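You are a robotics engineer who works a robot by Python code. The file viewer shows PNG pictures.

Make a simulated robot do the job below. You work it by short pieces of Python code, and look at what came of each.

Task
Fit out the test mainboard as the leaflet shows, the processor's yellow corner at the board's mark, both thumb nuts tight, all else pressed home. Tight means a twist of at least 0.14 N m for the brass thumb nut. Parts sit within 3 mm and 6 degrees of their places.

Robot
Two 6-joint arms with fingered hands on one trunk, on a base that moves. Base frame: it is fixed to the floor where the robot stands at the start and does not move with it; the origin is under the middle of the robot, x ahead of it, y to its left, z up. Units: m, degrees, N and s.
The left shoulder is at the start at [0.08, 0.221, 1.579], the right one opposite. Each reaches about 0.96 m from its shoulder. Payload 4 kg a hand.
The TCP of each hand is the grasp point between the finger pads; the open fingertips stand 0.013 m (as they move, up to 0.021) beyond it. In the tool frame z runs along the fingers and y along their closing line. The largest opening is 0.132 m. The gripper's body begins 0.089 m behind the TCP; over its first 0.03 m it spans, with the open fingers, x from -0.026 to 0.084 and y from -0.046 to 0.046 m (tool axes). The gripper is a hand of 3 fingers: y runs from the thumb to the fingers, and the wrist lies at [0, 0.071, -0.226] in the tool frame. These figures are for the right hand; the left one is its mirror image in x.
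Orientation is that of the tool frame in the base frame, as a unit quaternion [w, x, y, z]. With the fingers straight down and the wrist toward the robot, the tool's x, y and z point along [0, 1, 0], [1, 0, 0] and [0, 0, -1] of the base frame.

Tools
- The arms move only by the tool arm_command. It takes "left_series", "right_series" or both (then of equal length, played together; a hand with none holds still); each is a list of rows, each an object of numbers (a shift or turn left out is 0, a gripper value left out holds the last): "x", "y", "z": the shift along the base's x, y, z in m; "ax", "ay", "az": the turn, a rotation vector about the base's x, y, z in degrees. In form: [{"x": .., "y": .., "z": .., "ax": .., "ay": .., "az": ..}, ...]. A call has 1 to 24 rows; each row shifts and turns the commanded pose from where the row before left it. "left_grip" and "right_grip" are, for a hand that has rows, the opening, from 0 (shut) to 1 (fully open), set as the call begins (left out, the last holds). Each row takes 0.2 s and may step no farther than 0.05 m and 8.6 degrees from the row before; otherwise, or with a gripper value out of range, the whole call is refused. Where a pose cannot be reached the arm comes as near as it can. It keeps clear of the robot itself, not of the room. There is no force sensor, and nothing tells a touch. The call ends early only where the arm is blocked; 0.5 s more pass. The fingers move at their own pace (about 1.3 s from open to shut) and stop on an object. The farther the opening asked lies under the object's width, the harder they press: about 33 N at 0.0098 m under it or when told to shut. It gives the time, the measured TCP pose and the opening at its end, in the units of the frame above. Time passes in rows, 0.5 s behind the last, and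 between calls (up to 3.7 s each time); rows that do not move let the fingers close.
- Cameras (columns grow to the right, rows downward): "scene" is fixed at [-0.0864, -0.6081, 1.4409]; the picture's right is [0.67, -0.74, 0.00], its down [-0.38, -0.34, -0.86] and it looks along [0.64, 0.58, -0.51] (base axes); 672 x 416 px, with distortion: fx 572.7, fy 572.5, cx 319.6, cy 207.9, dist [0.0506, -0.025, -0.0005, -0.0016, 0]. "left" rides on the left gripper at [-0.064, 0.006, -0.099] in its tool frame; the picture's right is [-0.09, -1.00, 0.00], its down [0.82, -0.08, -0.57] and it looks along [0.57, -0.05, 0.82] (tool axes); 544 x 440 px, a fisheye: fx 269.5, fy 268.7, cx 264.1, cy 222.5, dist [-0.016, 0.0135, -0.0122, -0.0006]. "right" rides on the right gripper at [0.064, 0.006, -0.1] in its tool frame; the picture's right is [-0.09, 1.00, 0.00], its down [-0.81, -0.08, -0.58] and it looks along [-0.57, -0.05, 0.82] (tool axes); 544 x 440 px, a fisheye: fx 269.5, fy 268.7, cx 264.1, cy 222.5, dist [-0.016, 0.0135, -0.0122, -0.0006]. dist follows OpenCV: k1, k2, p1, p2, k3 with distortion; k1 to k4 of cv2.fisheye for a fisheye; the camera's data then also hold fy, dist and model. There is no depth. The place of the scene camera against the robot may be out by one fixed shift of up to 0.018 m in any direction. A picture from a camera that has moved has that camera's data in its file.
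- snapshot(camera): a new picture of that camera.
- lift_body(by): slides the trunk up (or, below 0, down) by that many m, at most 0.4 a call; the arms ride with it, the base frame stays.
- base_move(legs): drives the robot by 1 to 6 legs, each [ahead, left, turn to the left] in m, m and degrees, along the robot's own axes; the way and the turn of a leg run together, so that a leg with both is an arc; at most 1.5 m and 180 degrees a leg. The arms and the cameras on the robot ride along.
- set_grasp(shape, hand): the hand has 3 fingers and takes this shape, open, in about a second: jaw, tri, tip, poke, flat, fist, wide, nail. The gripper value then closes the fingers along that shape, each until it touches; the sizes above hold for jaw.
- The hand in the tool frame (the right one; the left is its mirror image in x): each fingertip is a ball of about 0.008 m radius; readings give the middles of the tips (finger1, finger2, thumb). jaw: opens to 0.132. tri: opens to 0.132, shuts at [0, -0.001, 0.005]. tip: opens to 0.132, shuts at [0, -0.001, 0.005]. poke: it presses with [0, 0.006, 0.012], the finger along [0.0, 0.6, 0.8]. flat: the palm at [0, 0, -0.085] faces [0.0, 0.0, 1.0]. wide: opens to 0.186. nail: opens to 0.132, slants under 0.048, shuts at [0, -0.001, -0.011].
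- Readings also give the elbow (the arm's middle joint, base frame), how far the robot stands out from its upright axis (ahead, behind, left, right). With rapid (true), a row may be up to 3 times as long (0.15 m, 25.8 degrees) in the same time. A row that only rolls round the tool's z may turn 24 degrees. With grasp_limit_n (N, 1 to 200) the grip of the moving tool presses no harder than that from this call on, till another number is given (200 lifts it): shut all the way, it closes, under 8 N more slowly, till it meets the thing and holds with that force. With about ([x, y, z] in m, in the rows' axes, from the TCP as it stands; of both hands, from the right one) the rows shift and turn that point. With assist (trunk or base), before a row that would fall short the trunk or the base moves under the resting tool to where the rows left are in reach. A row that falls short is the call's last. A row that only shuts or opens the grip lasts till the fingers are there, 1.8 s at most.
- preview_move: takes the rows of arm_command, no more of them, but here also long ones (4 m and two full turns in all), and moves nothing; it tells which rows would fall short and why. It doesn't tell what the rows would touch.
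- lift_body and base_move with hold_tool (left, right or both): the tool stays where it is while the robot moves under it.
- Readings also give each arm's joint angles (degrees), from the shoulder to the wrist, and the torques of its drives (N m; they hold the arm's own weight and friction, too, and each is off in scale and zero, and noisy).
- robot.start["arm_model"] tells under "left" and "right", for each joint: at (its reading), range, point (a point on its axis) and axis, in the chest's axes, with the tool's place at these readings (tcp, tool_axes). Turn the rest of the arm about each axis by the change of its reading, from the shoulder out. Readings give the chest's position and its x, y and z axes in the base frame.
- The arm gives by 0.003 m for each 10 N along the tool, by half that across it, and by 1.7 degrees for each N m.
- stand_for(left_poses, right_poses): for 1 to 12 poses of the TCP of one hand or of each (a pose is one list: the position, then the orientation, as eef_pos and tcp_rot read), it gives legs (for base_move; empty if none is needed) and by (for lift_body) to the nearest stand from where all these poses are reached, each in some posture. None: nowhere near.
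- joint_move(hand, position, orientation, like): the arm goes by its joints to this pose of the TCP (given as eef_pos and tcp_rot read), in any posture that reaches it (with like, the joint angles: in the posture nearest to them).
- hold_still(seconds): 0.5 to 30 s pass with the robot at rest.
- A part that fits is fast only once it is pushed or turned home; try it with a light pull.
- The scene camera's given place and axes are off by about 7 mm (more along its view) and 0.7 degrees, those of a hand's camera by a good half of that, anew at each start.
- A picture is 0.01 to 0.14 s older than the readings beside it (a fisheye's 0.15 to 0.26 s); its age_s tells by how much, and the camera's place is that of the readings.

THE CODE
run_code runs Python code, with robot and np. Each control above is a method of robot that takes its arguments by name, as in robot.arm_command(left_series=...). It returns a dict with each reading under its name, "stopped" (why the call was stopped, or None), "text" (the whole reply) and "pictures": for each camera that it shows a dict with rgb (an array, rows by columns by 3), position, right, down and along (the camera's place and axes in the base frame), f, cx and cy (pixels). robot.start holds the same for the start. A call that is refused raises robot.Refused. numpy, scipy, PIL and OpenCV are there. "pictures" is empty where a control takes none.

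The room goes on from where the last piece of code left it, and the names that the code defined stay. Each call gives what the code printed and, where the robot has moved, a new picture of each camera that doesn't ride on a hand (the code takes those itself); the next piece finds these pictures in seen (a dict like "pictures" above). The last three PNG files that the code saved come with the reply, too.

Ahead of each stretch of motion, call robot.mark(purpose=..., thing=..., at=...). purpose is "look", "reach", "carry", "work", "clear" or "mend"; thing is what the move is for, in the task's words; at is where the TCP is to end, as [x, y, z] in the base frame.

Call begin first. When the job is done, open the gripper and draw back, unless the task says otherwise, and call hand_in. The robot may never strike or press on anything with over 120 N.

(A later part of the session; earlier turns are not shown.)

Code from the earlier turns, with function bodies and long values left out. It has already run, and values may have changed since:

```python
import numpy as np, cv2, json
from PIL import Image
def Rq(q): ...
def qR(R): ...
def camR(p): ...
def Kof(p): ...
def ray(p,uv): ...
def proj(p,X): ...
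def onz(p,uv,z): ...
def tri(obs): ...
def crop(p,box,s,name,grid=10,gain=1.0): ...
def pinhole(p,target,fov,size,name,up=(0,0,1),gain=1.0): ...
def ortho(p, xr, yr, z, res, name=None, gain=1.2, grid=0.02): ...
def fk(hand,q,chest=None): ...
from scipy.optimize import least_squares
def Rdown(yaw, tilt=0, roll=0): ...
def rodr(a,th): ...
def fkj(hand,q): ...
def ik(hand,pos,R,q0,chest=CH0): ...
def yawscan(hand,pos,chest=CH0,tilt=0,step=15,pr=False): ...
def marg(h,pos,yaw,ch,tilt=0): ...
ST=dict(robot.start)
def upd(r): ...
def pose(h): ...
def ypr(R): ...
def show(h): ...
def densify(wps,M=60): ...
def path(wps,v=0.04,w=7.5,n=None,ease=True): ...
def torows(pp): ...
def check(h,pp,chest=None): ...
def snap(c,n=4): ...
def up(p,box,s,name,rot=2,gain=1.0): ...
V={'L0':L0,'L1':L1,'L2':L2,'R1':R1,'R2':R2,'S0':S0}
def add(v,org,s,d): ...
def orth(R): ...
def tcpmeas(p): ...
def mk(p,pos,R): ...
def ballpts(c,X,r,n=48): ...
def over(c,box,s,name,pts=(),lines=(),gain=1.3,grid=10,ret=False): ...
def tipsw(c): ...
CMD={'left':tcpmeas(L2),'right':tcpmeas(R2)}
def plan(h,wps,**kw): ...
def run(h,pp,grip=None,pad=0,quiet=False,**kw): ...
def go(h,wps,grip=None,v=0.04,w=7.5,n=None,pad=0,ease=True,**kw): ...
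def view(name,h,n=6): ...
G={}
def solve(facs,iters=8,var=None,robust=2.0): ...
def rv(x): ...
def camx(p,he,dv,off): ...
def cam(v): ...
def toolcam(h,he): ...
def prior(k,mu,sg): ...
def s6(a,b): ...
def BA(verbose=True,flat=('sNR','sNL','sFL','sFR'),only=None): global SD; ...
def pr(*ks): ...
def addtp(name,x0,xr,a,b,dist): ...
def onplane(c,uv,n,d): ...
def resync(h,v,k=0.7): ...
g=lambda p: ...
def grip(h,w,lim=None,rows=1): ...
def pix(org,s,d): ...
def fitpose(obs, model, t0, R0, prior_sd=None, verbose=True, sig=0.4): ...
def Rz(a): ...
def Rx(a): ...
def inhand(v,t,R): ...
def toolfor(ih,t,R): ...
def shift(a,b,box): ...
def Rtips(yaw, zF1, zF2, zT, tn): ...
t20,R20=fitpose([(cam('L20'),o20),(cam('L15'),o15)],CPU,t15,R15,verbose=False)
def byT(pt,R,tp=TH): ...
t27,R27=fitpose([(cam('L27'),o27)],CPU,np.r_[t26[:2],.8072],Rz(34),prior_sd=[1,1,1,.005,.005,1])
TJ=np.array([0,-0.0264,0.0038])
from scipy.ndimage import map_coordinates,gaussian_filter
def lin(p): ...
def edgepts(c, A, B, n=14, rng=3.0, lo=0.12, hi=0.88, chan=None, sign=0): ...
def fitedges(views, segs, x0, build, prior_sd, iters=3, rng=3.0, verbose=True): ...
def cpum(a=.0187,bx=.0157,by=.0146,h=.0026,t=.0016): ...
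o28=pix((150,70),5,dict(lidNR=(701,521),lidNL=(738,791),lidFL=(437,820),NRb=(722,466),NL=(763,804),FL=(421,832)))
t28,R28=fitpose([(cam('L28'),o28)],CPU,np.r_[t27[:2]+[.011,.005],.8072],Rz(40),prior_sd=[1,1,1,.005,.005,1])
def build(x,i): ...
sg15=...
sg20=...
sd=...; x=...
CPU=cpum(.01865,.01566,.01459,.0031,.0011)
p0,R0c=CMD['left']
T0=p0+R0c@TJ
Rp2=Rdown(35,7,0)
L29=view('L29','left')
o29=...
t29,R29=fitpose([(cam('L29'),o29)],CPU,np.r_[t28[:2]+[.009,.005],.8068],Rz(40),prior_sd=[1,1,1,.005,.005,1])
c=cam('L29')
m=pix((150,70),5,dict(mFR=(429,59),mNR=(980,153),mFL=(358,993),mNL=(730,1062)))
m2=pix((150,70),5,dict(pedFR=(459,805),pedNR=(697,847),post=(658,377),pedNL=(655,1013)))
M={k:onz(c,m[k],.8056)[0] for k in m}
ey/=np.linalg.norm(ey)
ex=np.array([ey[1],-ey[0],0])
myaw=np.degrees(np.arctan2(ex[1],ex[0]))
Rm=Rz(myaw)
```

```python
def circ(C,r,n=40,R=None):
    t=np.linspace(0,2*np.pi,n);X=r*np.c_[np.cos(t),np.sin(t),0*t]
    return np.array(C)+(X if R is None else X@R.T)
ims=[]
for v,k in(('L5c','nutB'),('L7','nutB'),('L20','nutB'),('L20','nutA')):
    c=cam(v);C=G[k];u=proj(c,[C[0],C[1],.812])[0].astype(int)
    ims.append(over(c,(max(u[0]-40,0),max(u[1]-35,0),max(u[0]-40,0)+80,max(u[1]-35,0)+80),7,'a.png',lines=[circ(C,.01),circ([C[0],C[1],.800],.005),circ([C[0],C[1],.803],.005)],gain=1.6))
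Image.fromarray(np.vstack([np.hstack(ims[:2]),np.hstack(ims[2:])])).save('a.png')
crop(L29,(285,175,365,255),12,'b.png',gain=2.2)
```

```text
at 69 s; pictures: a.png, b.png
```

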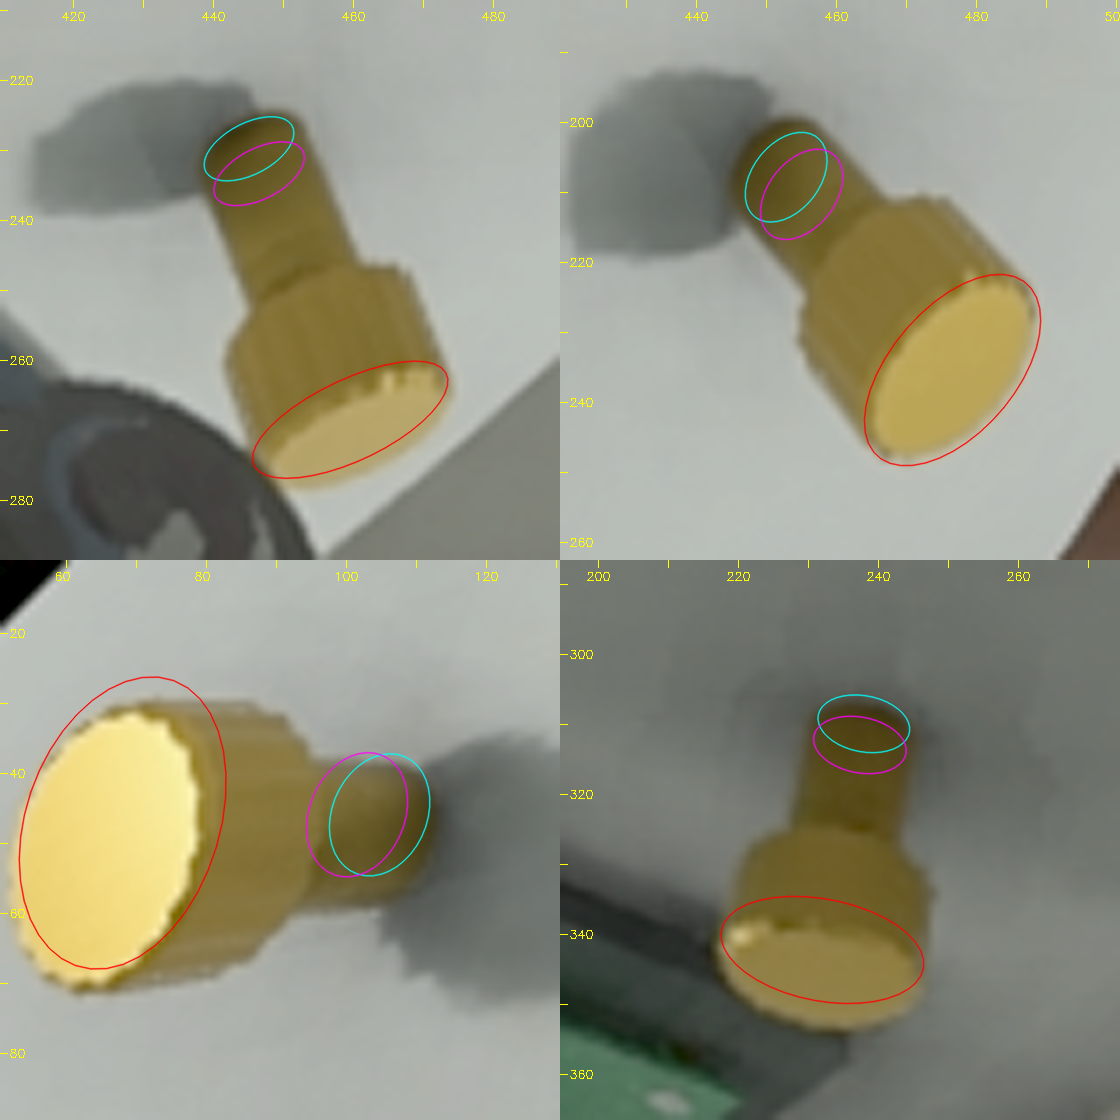

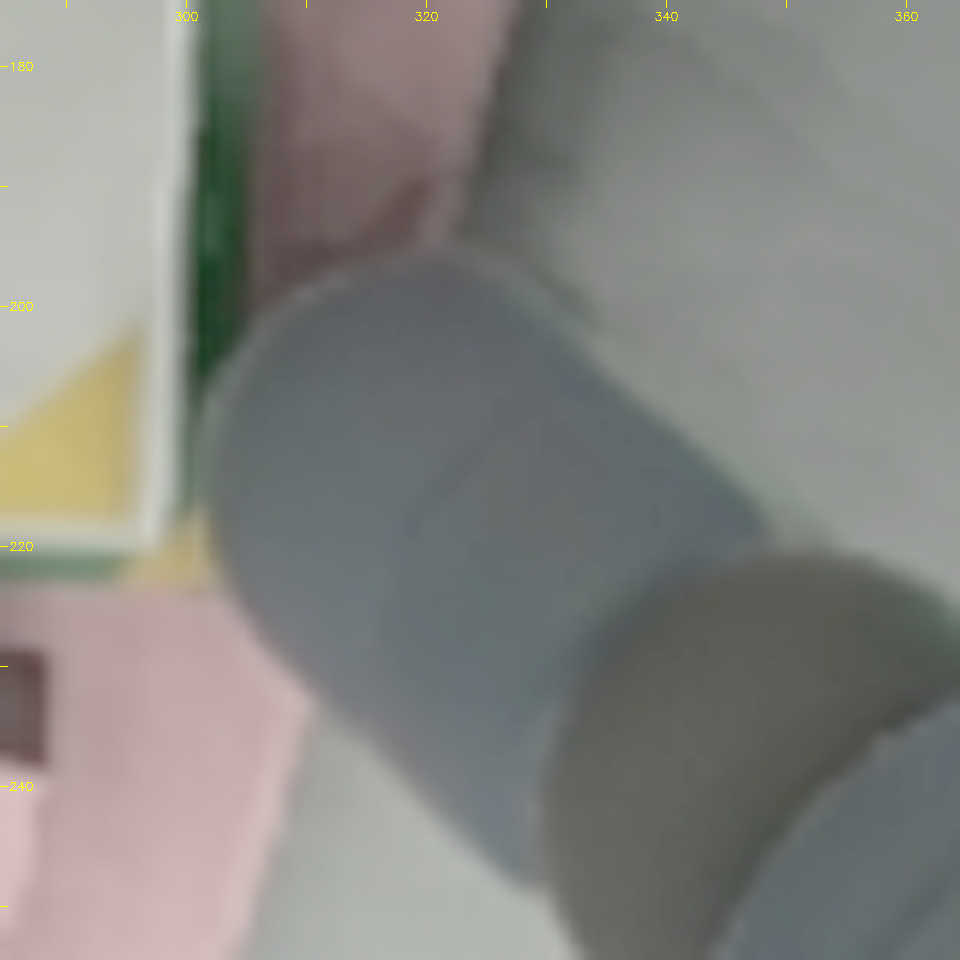

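```python
p0,R0c=CMD['left'];T0=p0+R0c@TJ
Rp2=Rdown(33,10,0)
go('left',[byT(T0+[0,0,0.0024]-0.0005*ex,R0c,TJ),byT(T0+[0,0,0.0024]+0.014*ex,Rp2,TJ)],v=0.003,w=4,pad=2)
L30=view('L30','left');c=cam('L30');print(ST['left_fingertips'])
over(c,(150,70,380,290),5,'a.png',pts=[ballpts(c,X,.008) for X in tipsw(c)],lines=[[t29+R29@np.array(CPU[k]) for k in('NL','FL','FR','NR','NL')],[M[k] for k in('mFR','mNR','mNL','mFL','mFR')]],gain=1.5);
```

```text
left t70.6 at [0.6175 0.3225 0.8276] err mm [0.9 0.2 1.3] deg [-0.12  0.16 -0.19] w 0.037 q [16.3, 10.9, 0.0, 63.0, 8.5, -102.7, 16.4] tau [1.54, 12.15, 0.45, 5.47, 0.0, -0.2, -0.22] stopped None
[[-0.0119, 0.0258, 0.0053], [0.0116, 0.0266, 0.0053], [0.0005, -0.0273, 0.0047]]
at 71 s; pictures: scene, a.png
```

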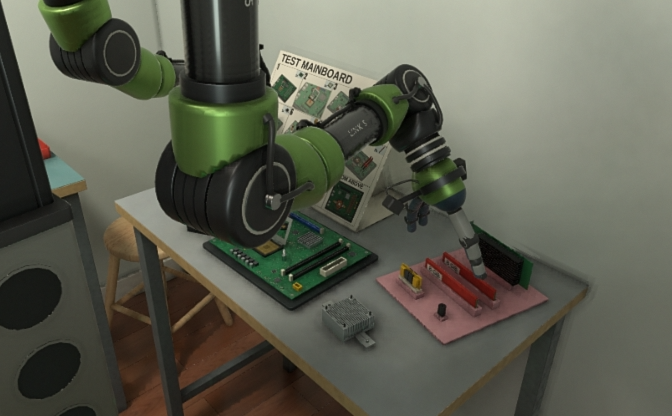

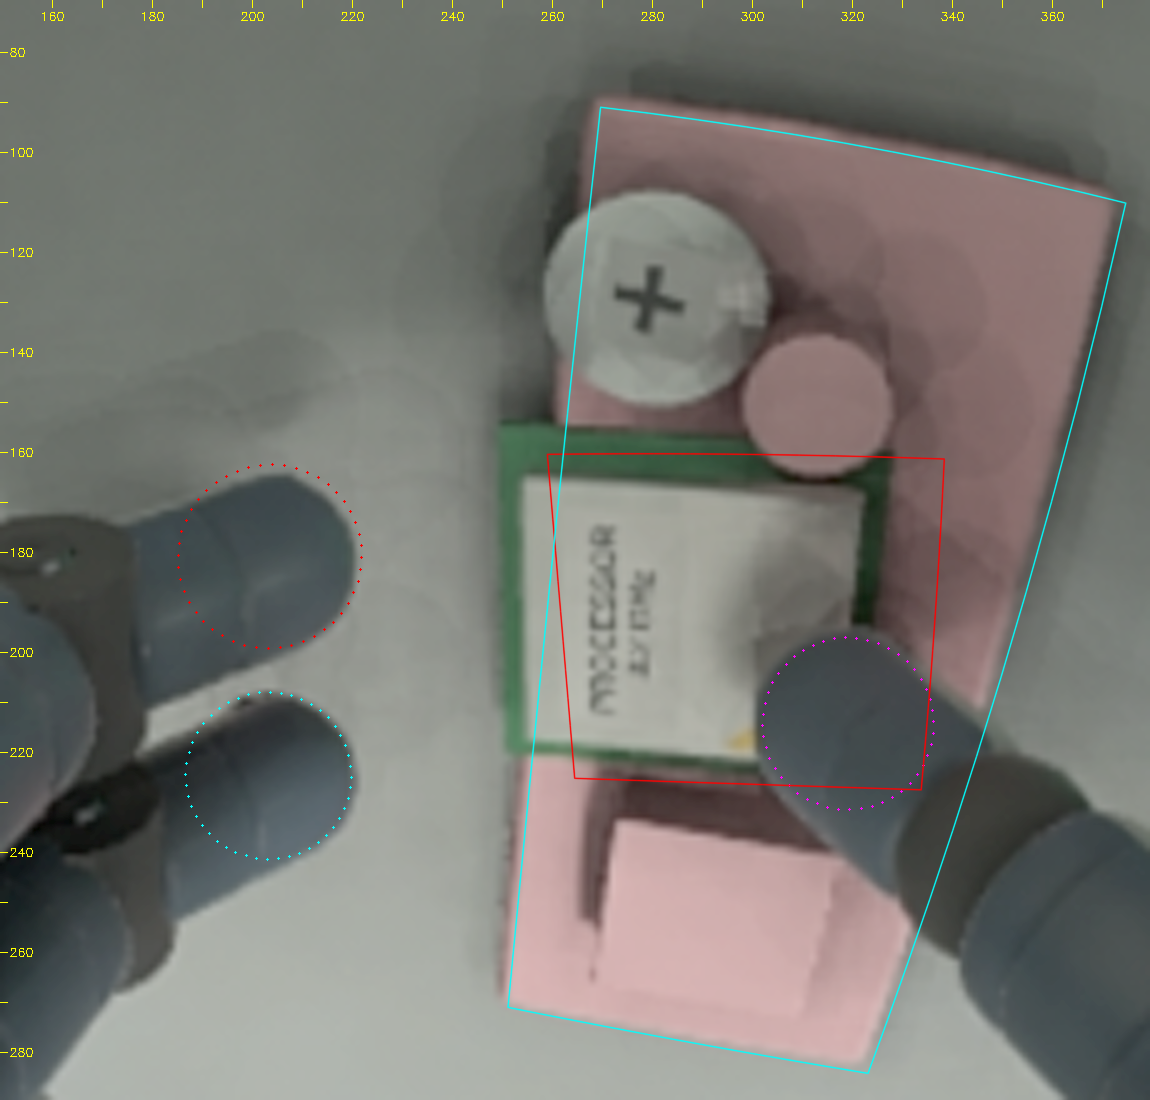

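```python
import inspect
view('L31','left')
c=cam('L31')
show('left')
from PIL import Image
Image.fromarray(V['L31']['rgb']).resize((1088,880),Image.LANCZOS).save('a.png')
```

```text
left t=70.6 [0.6175 0.3225 0.8276] (np.float64(32.81), array([ 0.1432,  0.0921, -0.9854])) w 0.037 q [16.3, 10.9, 0.0, 63.0, 8.5, -102.7, 16.4] tau [1.54, 12.15, 0.45, 5.47, 0.0, -0.2, -0.22] stopped None
at 71 s; pictures: a.png
```

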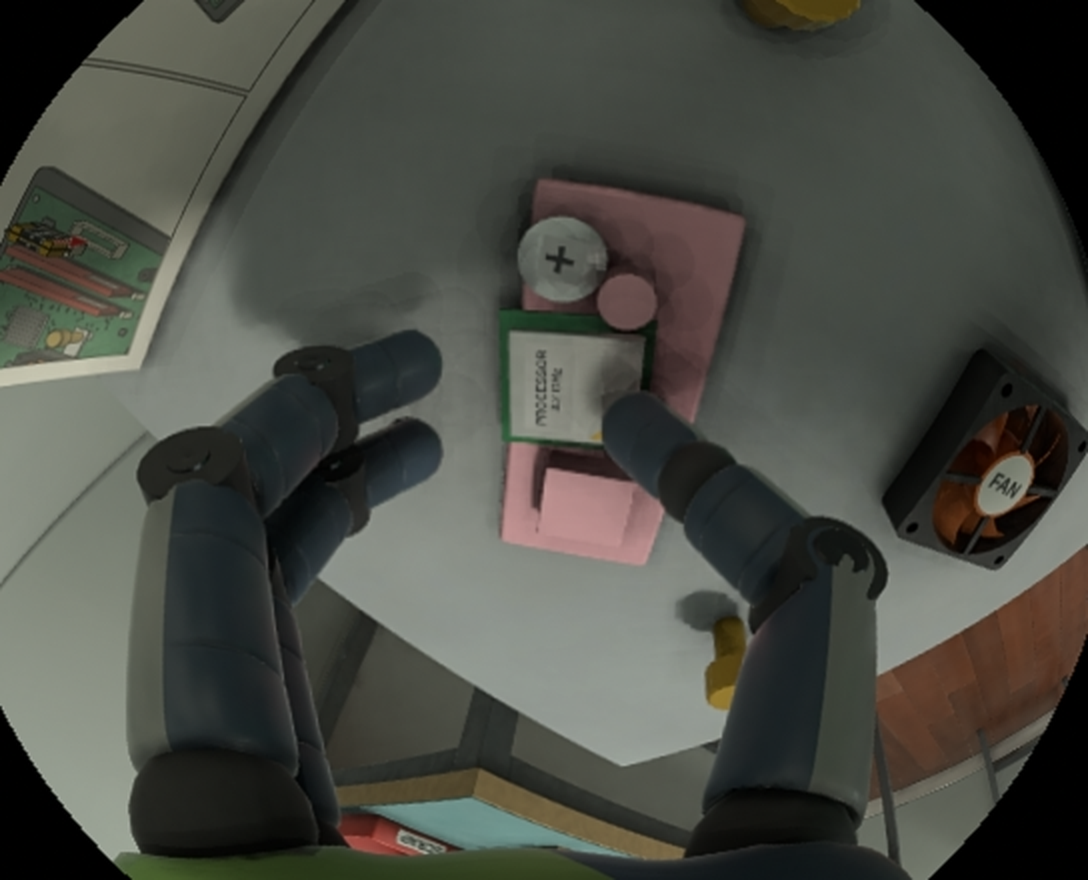

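```python
c=cam('L31')
o=pix((150,70),5,dict(lidFR=(523,477),lidNR=(865,491),lidFL=(525,738),FRb=(499,424),FL=(507,752)))
print({k:v for k,v in CPU.items()})
t31,R31=fitpose([(c,o)],CPU,t29,R29,prior_sd=[.02,.02,.0003,.005,.005,.3])
print(M)
for k,v in pix((150,70),5,dict(mFR=(597,95),mFL=(502,995),mNL=(866,1062))).items(): print(k,onz(c,v,0.8056))
print(tipsw(c), c['tcp'][0], CMD['left'][0])
L=[[t31+R31@CPU[k] for k in ['FR','NR','NL','FL','FR']],[t31+R31@CPU['lid'+k] for k in ['FR','NR','NL','FL','FR']]]
over(c,(180,70,400,300),5,'a.png',lines=L,gain=1.6)
print(ST.keys())
print(robot.start['text'][:3000])
```

```text
{'FR': array([ 0.01865, -0.01865,  0.     ]), 'FRb': array([ 0.01865, -0.01865, -0.0011 ]), 'lidFR': array([ 0.01566, -0.01459,  0.0031 ]), 'lidFRb': array([ 0.01566, -0.01459,  0.     ]), 'NR': array([-0.01865, -0.01865,  0.     ]), 'NRb': array([-0.01865, -0.01865, -0.0011 ]), 'lidNR': array([-0.01566, -0.01459,  0.0031 ]), 'lidNRb': array([-0.01566, -0.01459,  0.     ]), 'NL': array([-0.01865,  0.01865,  0.     ]), 'NLb': array([-0.01865,  0.01865, -0.0011 ]), 'lidNL': array([-0.01566,  0.01459,  0.0031 ]), 'lidNLb': array([-0.01566,  0.01459,  0.     ]), 'FL': array([0.01865, 0.01865, 0.     ]), 'FLb': array([ 0.01865,  0.01865, -0.0011 ]), 'lidFL': array([0.01566, 0.01459, 0.0031 ]), 'lidFLb': array([0.01566, 0.01459, 0.     ])}
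t [0.6106 0.3152 0.8069] ypr [38.53 -0.18 -0.05] sd [0.14 0.26 0.32] [0.32 0.29 0.44] rms px 0.58
{'mFR': array([0.64813131, 0.28250764, 0.8056    ]), 'mNR': array([0.60878273, 0.25730571, 0.8056    ]), 'mFL': array([0.58994871, 0.37372264, 0.8056    ]), 'mNL': array([0.55022207, 0.34908123, 0.8056    ]), 'pedFR': array([0.60131281, 0.335048  , 0.8147    ]), 'pedNR': array([0.5810747 , 0.32216369, 0.8147    ]), 'post': array([0.61619932, 0.28907802, 0.8147    ]), 'pedNL': array([0.5682792 , 0.34231781, 0.8147    ])}
mFR [[0.64900845 0.28183739 0.8056    ]]
mFL [[0.59169806 0.37254589 0.8056    ]]
mNL [[0.55184179 0.34783194 0.8056    ]]
[array([0.64586617, 0.32653783, 0.82674378]), array([0.63378649, 0.34671089, 0.8268829 ]), array([0.59509819, 0.3085357 , 0.81824287])] [0.61729326 0.32226216 0.82754842] [0.61656565 0.32230831 0.82629975]
dict_keys(['stopped', 'text', 'time', 'left_eef_pos', 'left_tcp_rot', 'left_width', 'left_shape', 'left_fingertips', 'left_joint angles', 'left_joint torques', 'left_elbow', 'right_eef_pos', 'right_tcp_rot', 'right_width', 'right_shape', 'right_fingertips', 'right_joint angles', 'right_joint torques', 'right_elbow', 'trunk travel left (down, up)', 'robot x, y, heading', 'stands out', 'chest position', 'chest axes', 'pictures', 'arm_model', "left joints allow a turn about the tool's z of", "right joints allow a turn about the tool's z of"])
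time: 0.0
left_eef_pos: [0.7285, 0.2191, 1.0485]
left_tcp_rot: [0.174, 0.685, 0.685, 0.175]
left_width: 0.1321
left_shape: jaw
left_fingertips: [[-0.0123, 0.0747, 0.0051], [0.0118, 0.074, 0.005], [0.0002, -0.0756, 0.0043]]
left_joint angles: [0.0, 36.7, 0.0, 56.5, 0.0, -104.5, 0.0]
left_joint torques: [0.98, 20.71, 0.43, 7.2, -0.15, -0.03, -0.17]
left_elbow: [0.3341, 0.2204, 1.2989]
right_eef_pos: [0.5185, -0.5517, 1.003]
right_tcp_rot: [-0.001, 0.707, 0.707, 0.0]
right_width: 0.132
right_shape: jaw
right_fingertips: [[0.0112, 0.0734, 0.005], [-0.0116, 0.0743, 0.0049], [0.0002, -0.0755, 0.0043]]
right_joint angles: [33.1, 39.8, 0.0, 42.5, -22.8, -115.5, -36.8]
right_joint torques: [-0.99, 13.86, -2.1, 7.57, -0.19, -0.66, 0.28]
right_elbow: [0.3033, -0.3691, 1.3139]
trunk travel left (down, up): [-0.831, 0.009]
robot x, y, heading: [-0.0009, -0.0002, 0.1]
stands out: [0.807, 0.29, 0.291, 0.606]
chest position: [0.0064, -0.0018, 1.5792]
chest axes: [[1.0, 0.0, -0.0034], [0.0, 1.0, 0.0009], [0.0034, -0.0009, 1.0]]
at 71 s; pictures: a.png
```

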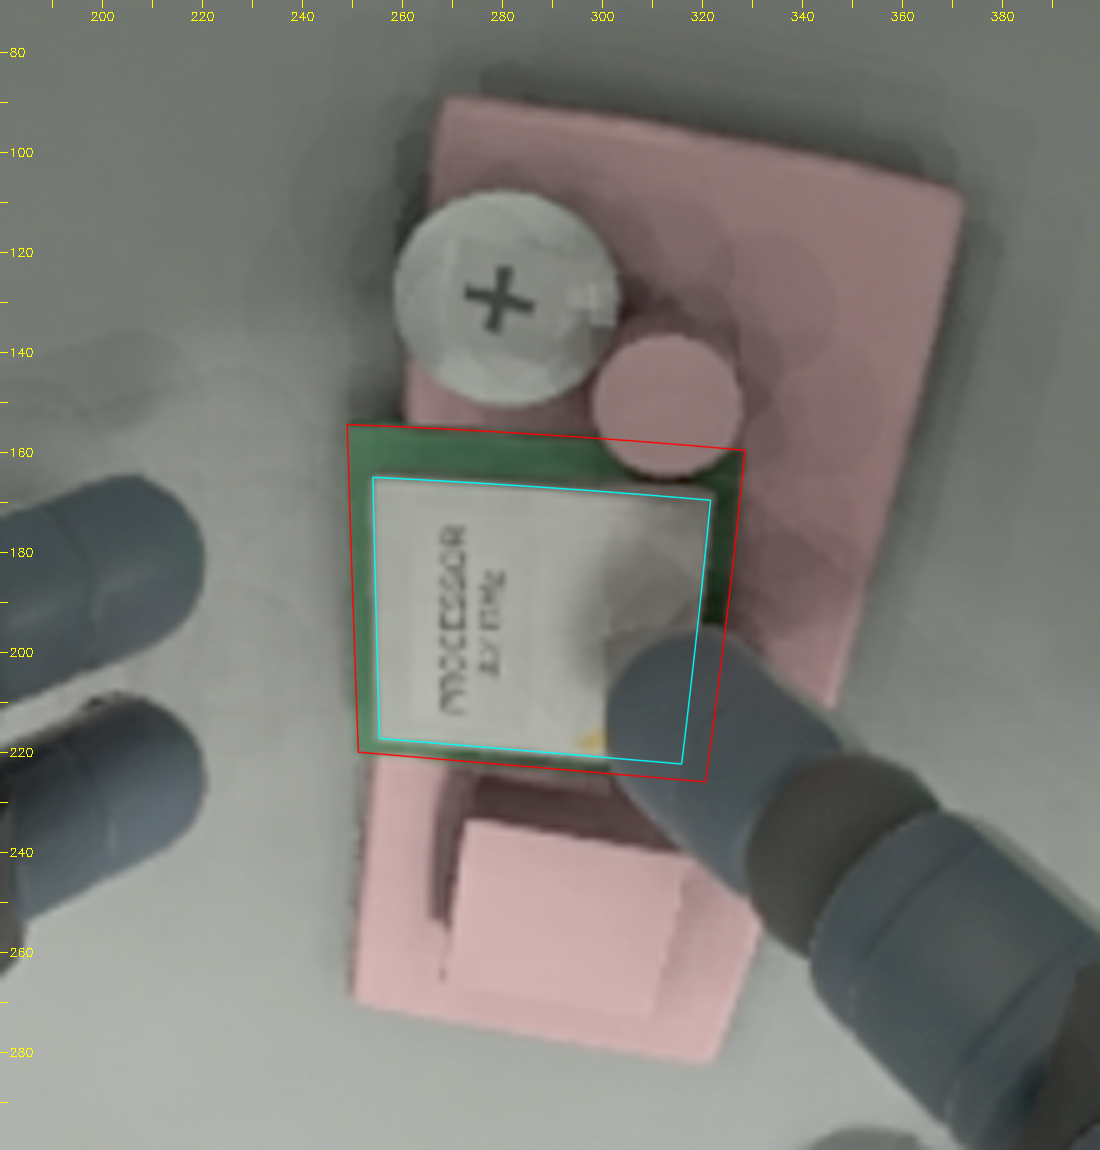

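```python
Mc=np.mean([M[k] for k in ['mFR','mNR','mFL','mNL']],0)
print(ex,ey,Mc)
def tom(X): X=np.atleast_2d(X)-Mc; return (np.c_[X@ex,X@ey,X[:,2]]*1e3).round(1)
def fromm(u,w,z): return Mc+ex*u/1e3+ey*w/1e3+np.array([0,0,z/1e3])
print('cpu',tom(t31),'corners',tom([t31+R31@CPU[k] for k in ['FR','FL','NR','NL']]))
tn=np.array(ST['left_fingertips']);print(tn)
p,R=CMD['left'];print('tips cmd',tom([p+R@t for t in tn]),'read',tom(tipsw(c)))
tT=tn[2]
th0=p+R@tT
robot.mark(purpose='mend',thing='processor',at=list(fromm(-17,-1,10.6)-R@tT))
go('left',[byT(th0+[0,0,.0035],R,tT),byT(fromm(-15,-1.5,14.8),R,tT),byT(fromm(-17,-1,10.6),R,tT)],n=5,pad=2)
view('L32','left');c=cam('L32')
print('read',tom(tipsw(c)))
over(c,(180,70,400,300),5,'a.png',lines=L+[[M[k] for k in ['mFR','mNR','mNL','mFL','mFR']]],gain=1.6)
```

```text
[0.84308876 0.53777443 0.        ] [-0.53777443  0.84308876  0.        ] [0.5992712  0.31565431 0.8056    ]
cpu [[ 9.3 -6.5  1.3]] corners [[ 29.8 -23.1   1.3]
 [ 25.9  14.    1.3]
 [ -7.3 -27.    1.2]
 [-11.2  10.1   1.2]]
[[-0.0119  0.0258  0.0053]
 [ 0.0116  0.0266  0.0053]
 [ 0.0005 -0.0273  0.0047]]
tips cmd [[ 44.6 -15.4  20. ]
 [ 45.2   8.1  20.1]
 [ -7.9  -3.4  11.3]] read [[ 45.1 -15.9  21.1]
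 [ 45.8   7.6  21.3]
 [ -7.3  -3.8  12.6]]
left t72.0 at [0.6083 0.3198 0.8259] err mm [0.7 0.4 0.3] deg [-0.12  0.16 -0.19] w 0.0368 q [16.2, 9.3, 0.0, 64.9, 8.6, -103.1, 16.5] tau [1.03, 11.0, 0.88, 5.96, 0.0, -0.32, -0.18] stopped None
read [[ 35.8 -13.1  19.3]
 [ 36.4  10.4  19.5]
 [-16.7  -1.   10.8]]
at 72 s; pictures: scene, a.png
```

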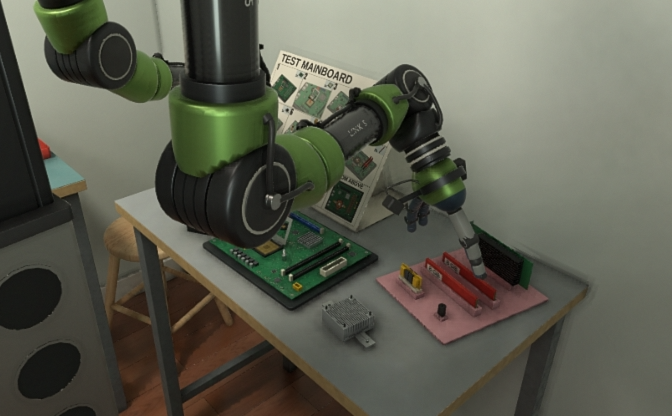

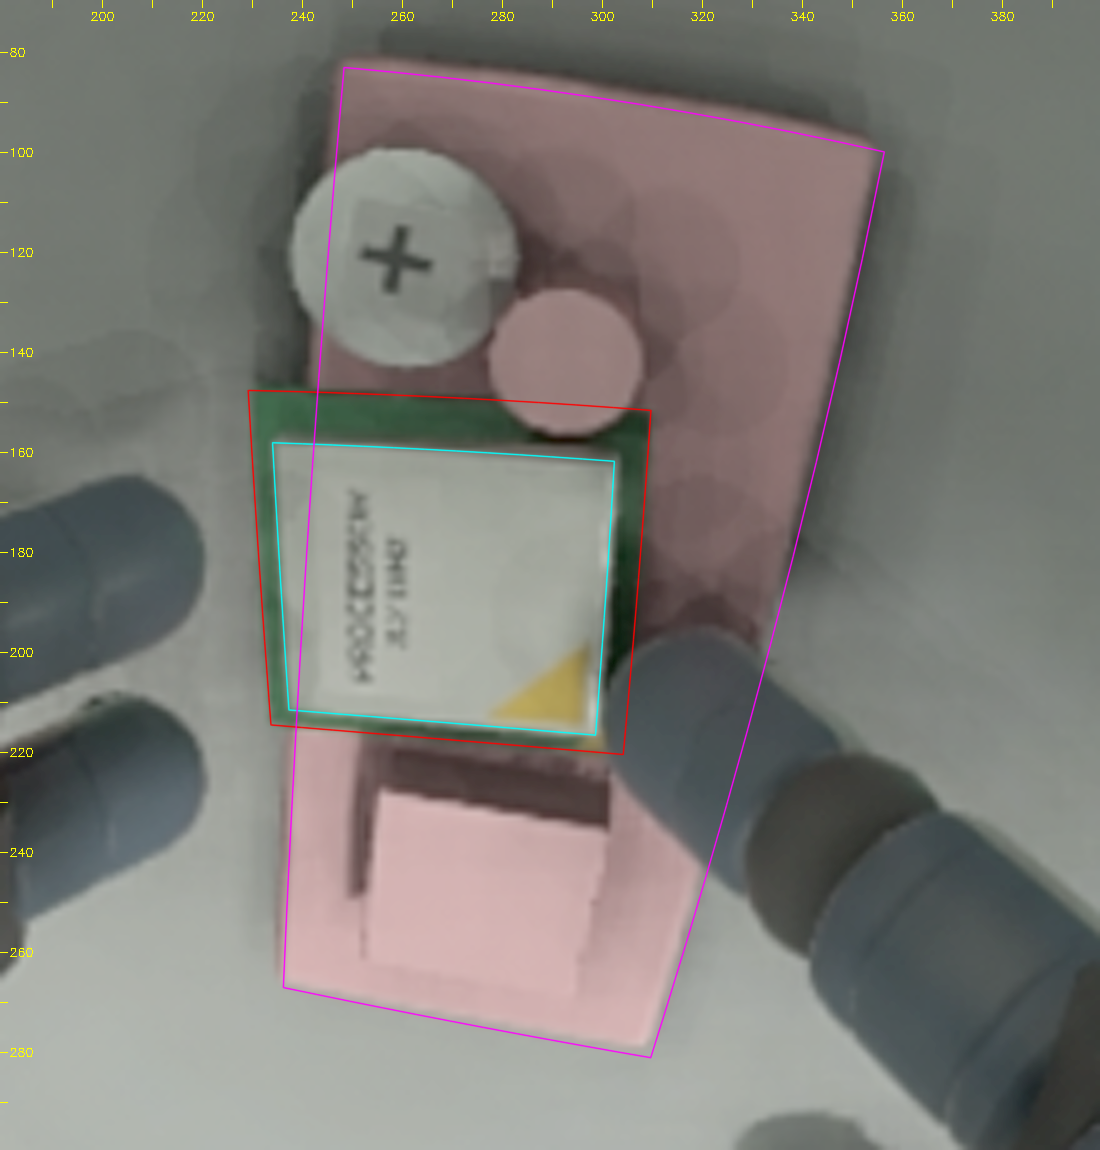

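```python
robot.mark(purpose='mend',thing='processor',at=list(fromm(-9,-1,10.0)-R@tT))
go('left',[byT(fromm(-16,-1,9.9),R,tT),byT(fromm(-9,-1,9.9),R,tT)],n=5,pad=2)
view('L33','left');c=cam('L33')
print('read',tom(tipsw(c)))
over(c,(180,70,400,300),5,'a.png',lines=L+[[M[k] for k in ['mFR','mNR','mNL','mFL','mFR']]],gain=1.6)
```

```text
left t73.5 at [0.6151 0.3243 0.8245] err mm [ 0.7  0.5 -0.4] deg [-0.12  0.16 -0.19] w 0.037 q [16.6, 10.9, 0.0, 62.5, 8.3, -102.4, 16.0] tau [1.07, 12.52, 0.54, 5.44, 0.01, -0.22, -0.14] stopped None
read [[ 44.6 -12.6  17.9]
 [ 45.2  10.9  18. ]
 [ -7.9  -0.5   9.4]]
at 74 s; pictures: scene, a.png
```

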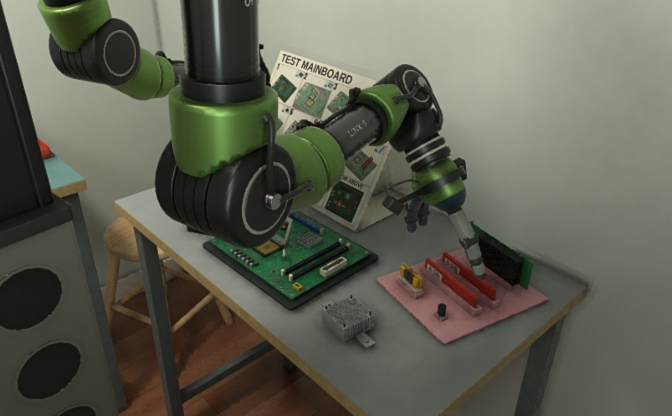

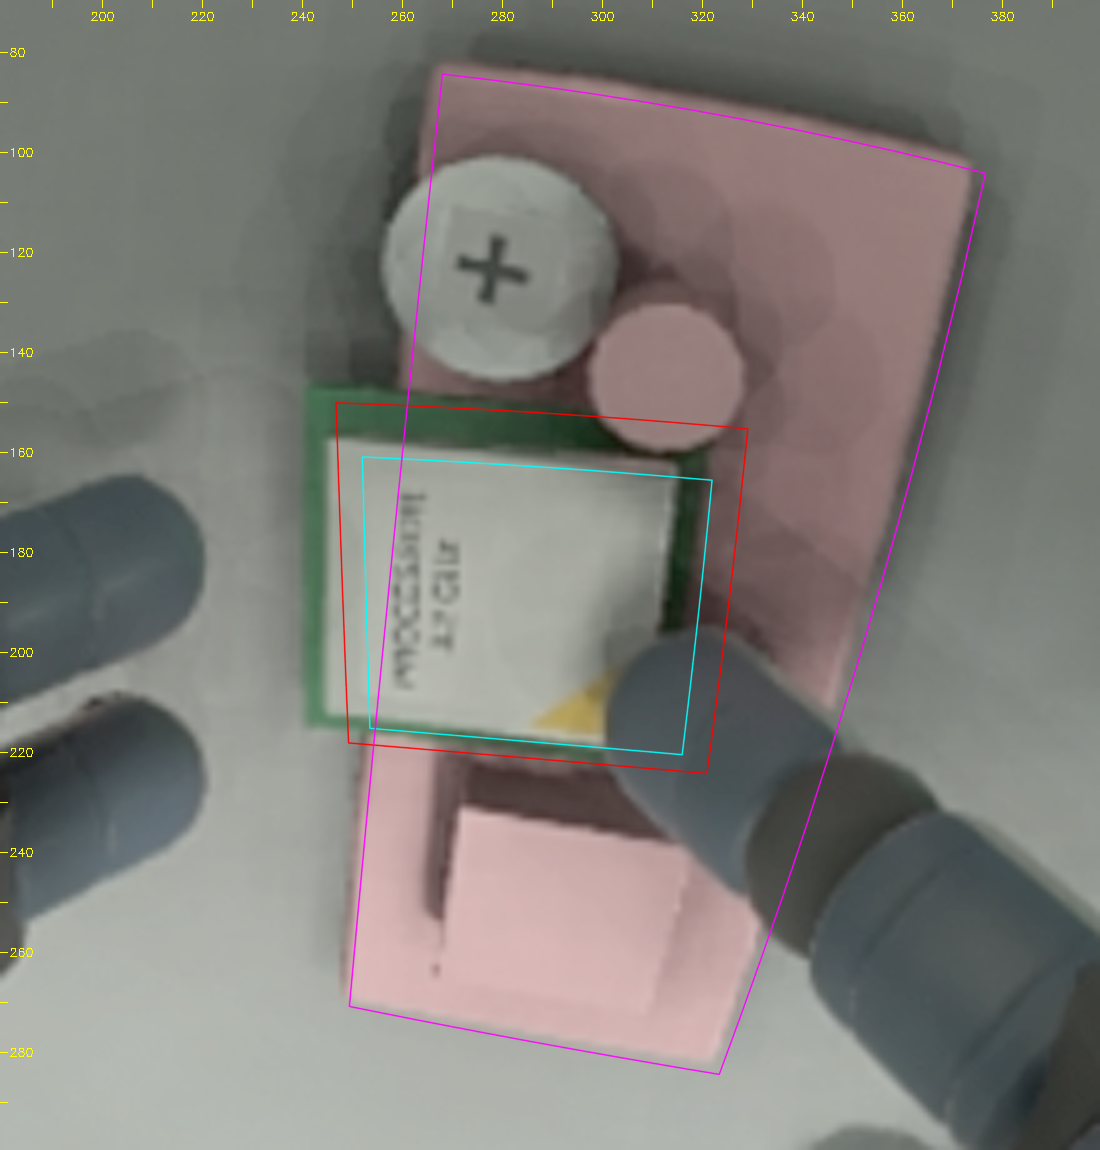

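```python
om=pix((180,70),5,dict(mFR=(436,63),mNR=(975,162),mFL=(343,992),mNL=(714,1063)))
MM={k:tom(v)[0]/1e3 for k,v in M.items()}
Rm0=np.c_[ex,ey,[0,0,1]]
tm,Rm=fitpose([(c,om)],MM,Mc,Rm0,prior_sd=[.01,.01,.003,.005,.005,.1])
o=pix((180,70),5,dict(FRb=(305,385),FL=(305,725),lidFR=(327,440),lidFL=(325,712),lidNR=(680,466)))
t33,R33=fitpose([(c,o)],CPU,np.r_[t31[:2],tm[2]+.0011],R31,prior_sd=[.02,.02,.0003,.005,.005,.3])
def tom2(X): return (((np.atleast_2d(X)-tm)@Rm)*1e3).round(1)
print('cpu',tom2(t33),'corners',tom2([t33+R33@CPU[k] for k in ['FR','FL','NR','NL']]))
print('tips',tom2(tipsw(c)))
print({k:(v*1e3).round(1) for k,v in MM.items()})
for tilt in (5,0,-5,-10):
    print(tilt,check('left',plan('left',[(CMD['left'][0],Rdown(35,tilt,0))])))
print(robot.start['arm_model']['left'])
```

```text
t [0.6004 0.3155 0.8043] ypr [3.242e+01 7.000e-02 1.000e-02] sd [0.13 0.13 0.33] [0.24 0.26 0.12] rms px 0.13
t [0.614  0.3174 0.8056] ypr [36.54 -0.37  0.13] sd [0.13 0.29 0.4 ] [0.4  0.29 0.45] rms px 0.58
cpu [[12.5 -5.7  1.4]] corners [[ 32.4 -23.    1.5]
 [ 29.7  14.2   1.5]
 [ -4.8 -25.7   1.2]
 [ -7.5  11.6   1.2]]
tips [[ 43.7 -11.8  19.2]
 [ 44.3  11.7  19.4]
 [ -8.8   0.2  10.7]]
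{'mFR': array([ 23.4, -54.2,   0. ]), 'mNR': array([-23.4, -54.3,   0. ]), 'mFL': array([23.4, 54. ,  0. ]), 'mNL': array([-23.4,  54.6,   0. ]), 'pedFR': array([12.2, 15.3,  9.1]), 'pedNR': array([-11.8,  15.3,   9.1]), 'post': array([ -0. , -31.5,   9.1]), 'pedNL': array([-11.8,  39.1,   9.1])}
5 ([12, 9], array([  17.,   14.,    0.,   58.,   10., -105.,   18.]))
0 ([12, 9, 7], array([  18.,   19.,    0.,   50.,   11., -107.,   17.]))
-5 ([12, 10, 8, 7, 7], array([  19.,   24.,    0.,   40.,   12., -108.,   16.]))
-10 ([12, 9, 7, 7, 10], array([  19.,   33.,    0.,   22.,   12., -104.,   14.]))
{'at': [0.0, 36.74, 0.0, 56.5, 0.0, -104.46, -0.01], 'range': [[-107.0, 107.0], [-66.0, 124.0], [0.0, 0.0], [2.0, 147.0], [-164.0, 164.0], [-115.0, 115.0], [-172.0, 172.0]], 'point': [[0.0743, 0.2224, 0.1038], [0.0746, 0.2223, 0.0002], [0.1422, 0.2222, -0.0897], [0.3303, 0.222, -0.2767], [0.4418, 0.222, -0.3081], [0.674, 0.222, -0.2942], [0.6606, 0.2219, -0.3629]], 'axis': [[-0.0034, 0.0009, 1.0], [-0.0001, -1.0, 0.0009], [0.0, 0.0, 0.0], [-0.0001, -1.0, 0.0009], [-0.9982, 0.0, -0.0599], [0.0, -1.0, 0.0008], [0.1913, 0.0008, 0.9815]], 'slides': [False, False, False, False, False, False, False], 'tcp': [0.7214, 0.2218, -0.5258], 'tool_axes': [[0.0001, 1.0, -0.0009], [0.8749, 0.0003, 0.4844], [0.4844, -0.0008, -0.8749]]}
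at 74 s; pictures: none, as the robot has not moved
```

```python
tn=np.array([[-.0119,.0263,.0051],[.0119,.0263,.0051],[0,-.0273,.0045]])
def lever(u,w,zF,zT,yaw=35.5,tn=tn):
    R,x=Rtips(yaw,Mc[2]+zF/1e3,Mc[2]+zF/1e3,Mc[2]+zT/1e3,tn)
    return byT(fromm(u,w,zF),R,(tn[0]+tn[1])/2)
wps=[lever(40,-2,17.5,11.5,34),lever(32.4,-4.3,13,11.5),lever(32.4,-4.3,10.3,11.3),lever(33.5,-4.3,7.3,11.2)]
pp=plan('left',wps,n=9);print(check('left',pp))
robot.mark(purpose='mend',thing='processor',at=list(wps[-1][0]))
run('left',plan('left',wps[:2],n=4)+plan('left',wps[1:],n=5)[0:0],pad=0) if False else None
pp=path([CMD['left']]+wps[:2],n=4)+path(wps[1:],n=5)[-5:]
print(len(pp),[tom(p+R_@(tn[0]+tn[1])/2)[0].tolist() for p,R_ in pp])
print(robot.preview_move(left_series=torows(pp))['text'])
```

```text
([12, 11, 10, 9, 8, 8, 7, 7, 7, 7], array([  18.,   21.,    0.,   45.,   13., -108.,   17.]))
10 [[43.9, -1.1, 18.8], [41.7, -1.6, 18.1], [38.2, -2.6, 16.4], [34.2, -3.8, 14.1], [32.4, -4.3, 13.0], [32.4, -4.3, 12.1], [32.4, -4.3, 10.7], [32.8, -4.3, 9.3], [33.3, -4.3, 7.9], [33.5, -4.3, 7.3]]
every row is in reach
left fingertips at the last pose, as now bent (base frame): [[0.637, 0.321, 0.814], [0.623, 0.34, 0.814], [0.587, 0.3, 0.818]]
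at 74 s; pictures: scene
```

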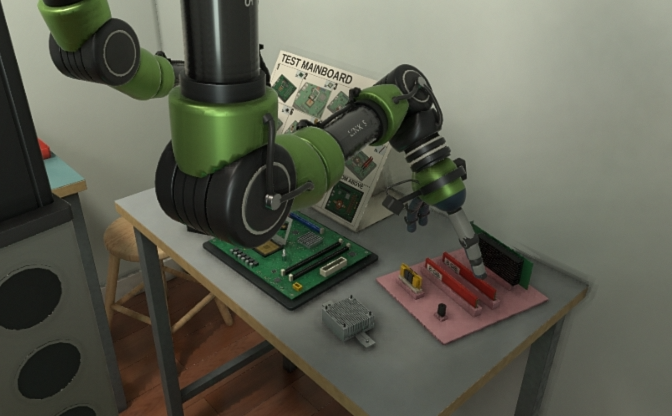

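```python
run('left',pp,pad=2)
view('L34','left');c=cam('L34')
print('read',tom(tipsw(c)))
over(c,(160,60,400,300),4,'a.png',lines=[[M[k] for k in ['mFR','mNR','mNL','mFL','mFR']]],gain=1.6)
```

```text
left t76.0 at [0.6087 0.3159 0.8202] err mm [-0.   0.9  0.6] deg [-0.07 -0.23  0.2 ] w 0.0371 q [18.2, 21.1, 0.0, 44.4, 12.7, -107.0, 16.6] tau [1.1, 15.32, 0.5, 4.73, 0.07, -0.56, -0.22] stopped None
read [[ 33.9 -15.5   7.5]
 [ 33.4   8.    7.3]
 [-19.6  -6.1  11.2]]
at 76 s; pictures: scene, a.png
```

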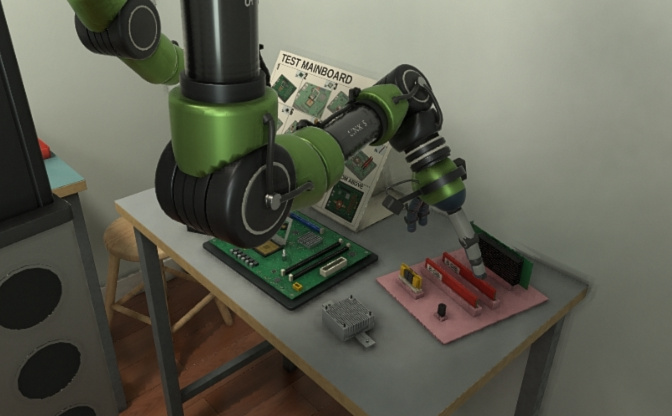

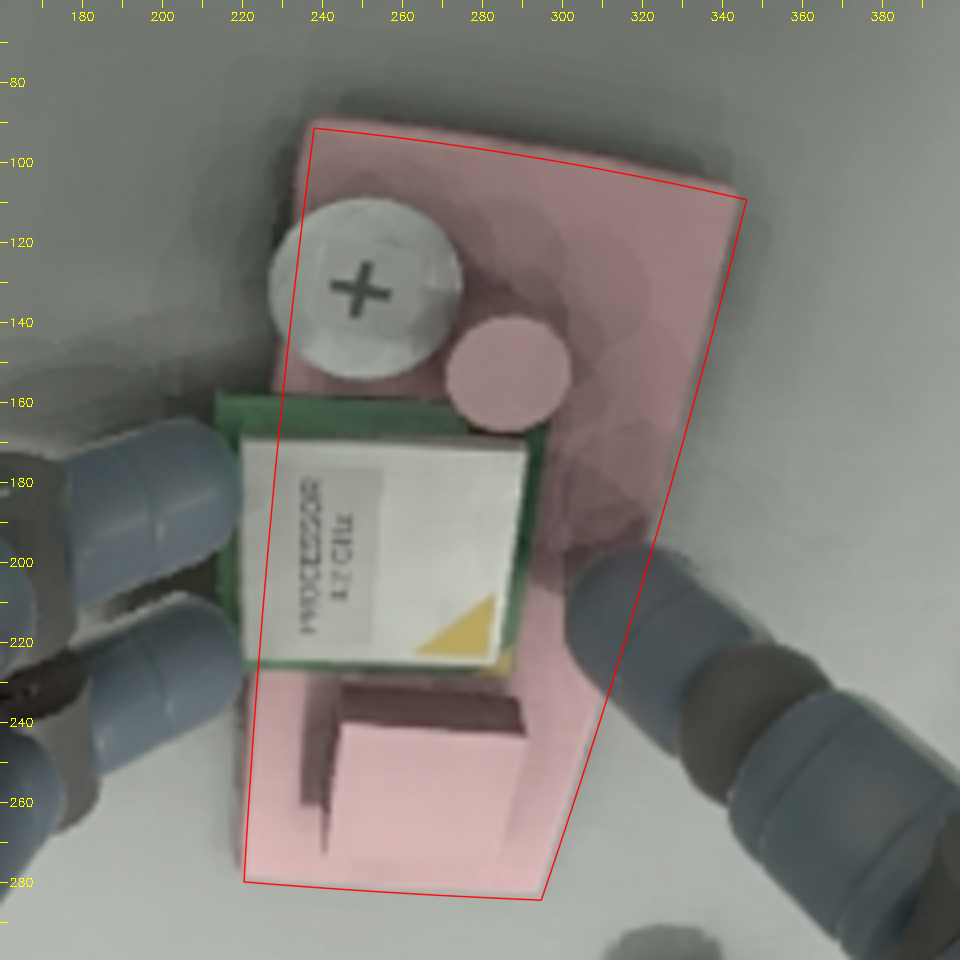

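```python
om=pix((160,60),4,dict(mFR=(309,119),mNR=(740,194),mFL=(238,872),mNL=(537,893)))
tm,Rm=fitpose([(c,om)],MM,Mc,Rm0,prior_sd=[.01,.01,.003,.005,.005,.1])
o=pix((160,60),4,dict(FR=(216,392),lidFR=(241,438),lidNR=(527,450),lidNL=(497,665),lidFL=(245,659),NL=(510,678)))
t34,R34=fitpose([(c,o)],CPU,np.r_[t33[:2],tm[2]+.0011],R33,prior_sd=[.02,.02,.003,.1,.1,.3])
print('cpu',tom2(t34),'corners',tom2([t34+R34@CPU[k] for k in ['FR','FL','NR','NL']]))
print('tips',tom2(tipsw(c)))
def cpul(t,R): return [[t+R@CPU[k] for k in ['FR','NR','NL','FL','FR']],[t+R@CPU['lid'+k] for k in ['FR','NR','NL','FL','FR']]]
over(c,(180,130,340,260),7,'a.png',lines=cpul(t34,R34),gain=1.6)
```

```text
t [0.6002 0.3155 0.8045] ypr [32.35  0.11 -0.04] sd [0.17 0.16 0.34] [0.24 0.27 0.13] rms px 0.19
t [0.612  0.3156 0.8072] ypr [36.5 -0.   0.7] sd [0.25 0.25 0.58] [0.86 0.83 0.4 ] rms px 0.23
cpu [[10.  -6.3  2.6]] corners [[ 30.  -23.5   2.4]
 [ 27.3  13.7   2.9]
 [ -7.2 -26.2   2.4]
 [ -9.9  11.    2.8]]
tips [[ 33.3 -14.9   8.6]
 [ 32.7   8.7   8.5]
 [-20.3  -5.6  12.2]]
at 76 s; pictures: a.png
```

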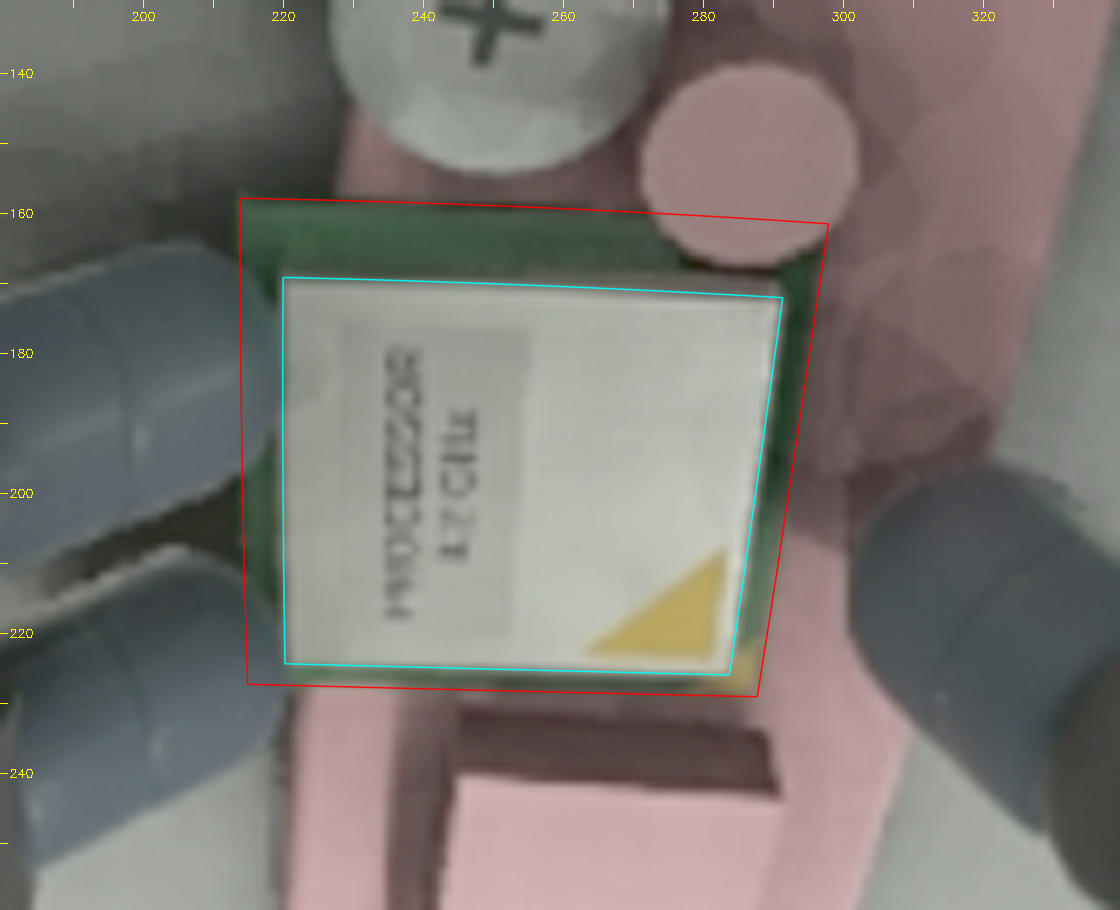

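```python
p,R=CMD['left'];tT=tn[2];tF=(tn[0]+tn[1])/2
robot.mark(purpose='mend',thing='processor',at=list(fromm(28.5,-5.5,13.5)-R@tF))
pp=path([CMD['left'],byT(fromm(-15.5,2,9.8),R,tT),byT(fromm(-8.4,2,9.7),R,tT)],n=6)
pp+= [pp[-1]]+path([pp[-1],byT(fromm(-11,1,14),R,tT),byT(fromm(38,-2,14.5),R,tF),byT(fromm(29,-5.5,14),R,tF)],n=6)[1:]
print(check('left',pp))
run('left',pp,pad=2)
view('L35','left');c=cam('L35')
print('read',tom(tipsw(c)))
over(c,(160,60,400,300),4,'a.png',lines=[[M[k] for k in ['mFR','mNR','mNL','mFL','mFR']]],gain=1.6)
```

```text
([7, 7, 7, 7, 8, 8, 8, 8, 8, 7, 6, 5, 5, 5], array([  17.,   19.,    0.,   49.,   13., -110.,   18.]))
left t79.2 at [0.6067 0.3129 0.8266] err mm [1.1 1.3 0.3] deg [-0.07 -0.23  0.2 ] w 0.0375 q [17.9, 19.4, 0.0, 48.4, 13.1, -109.1, 17.4] tau [1.23, 14.55, -0.16, 5.05, 0.0, -0.53, -0.19] stopped None
read [[ 30.9 -17.   15.1]
 [ 30.4   6.5  15. ]
 [-22.7  -7.6  18.7]]
at 79 s; pictures: scene, a.png
```

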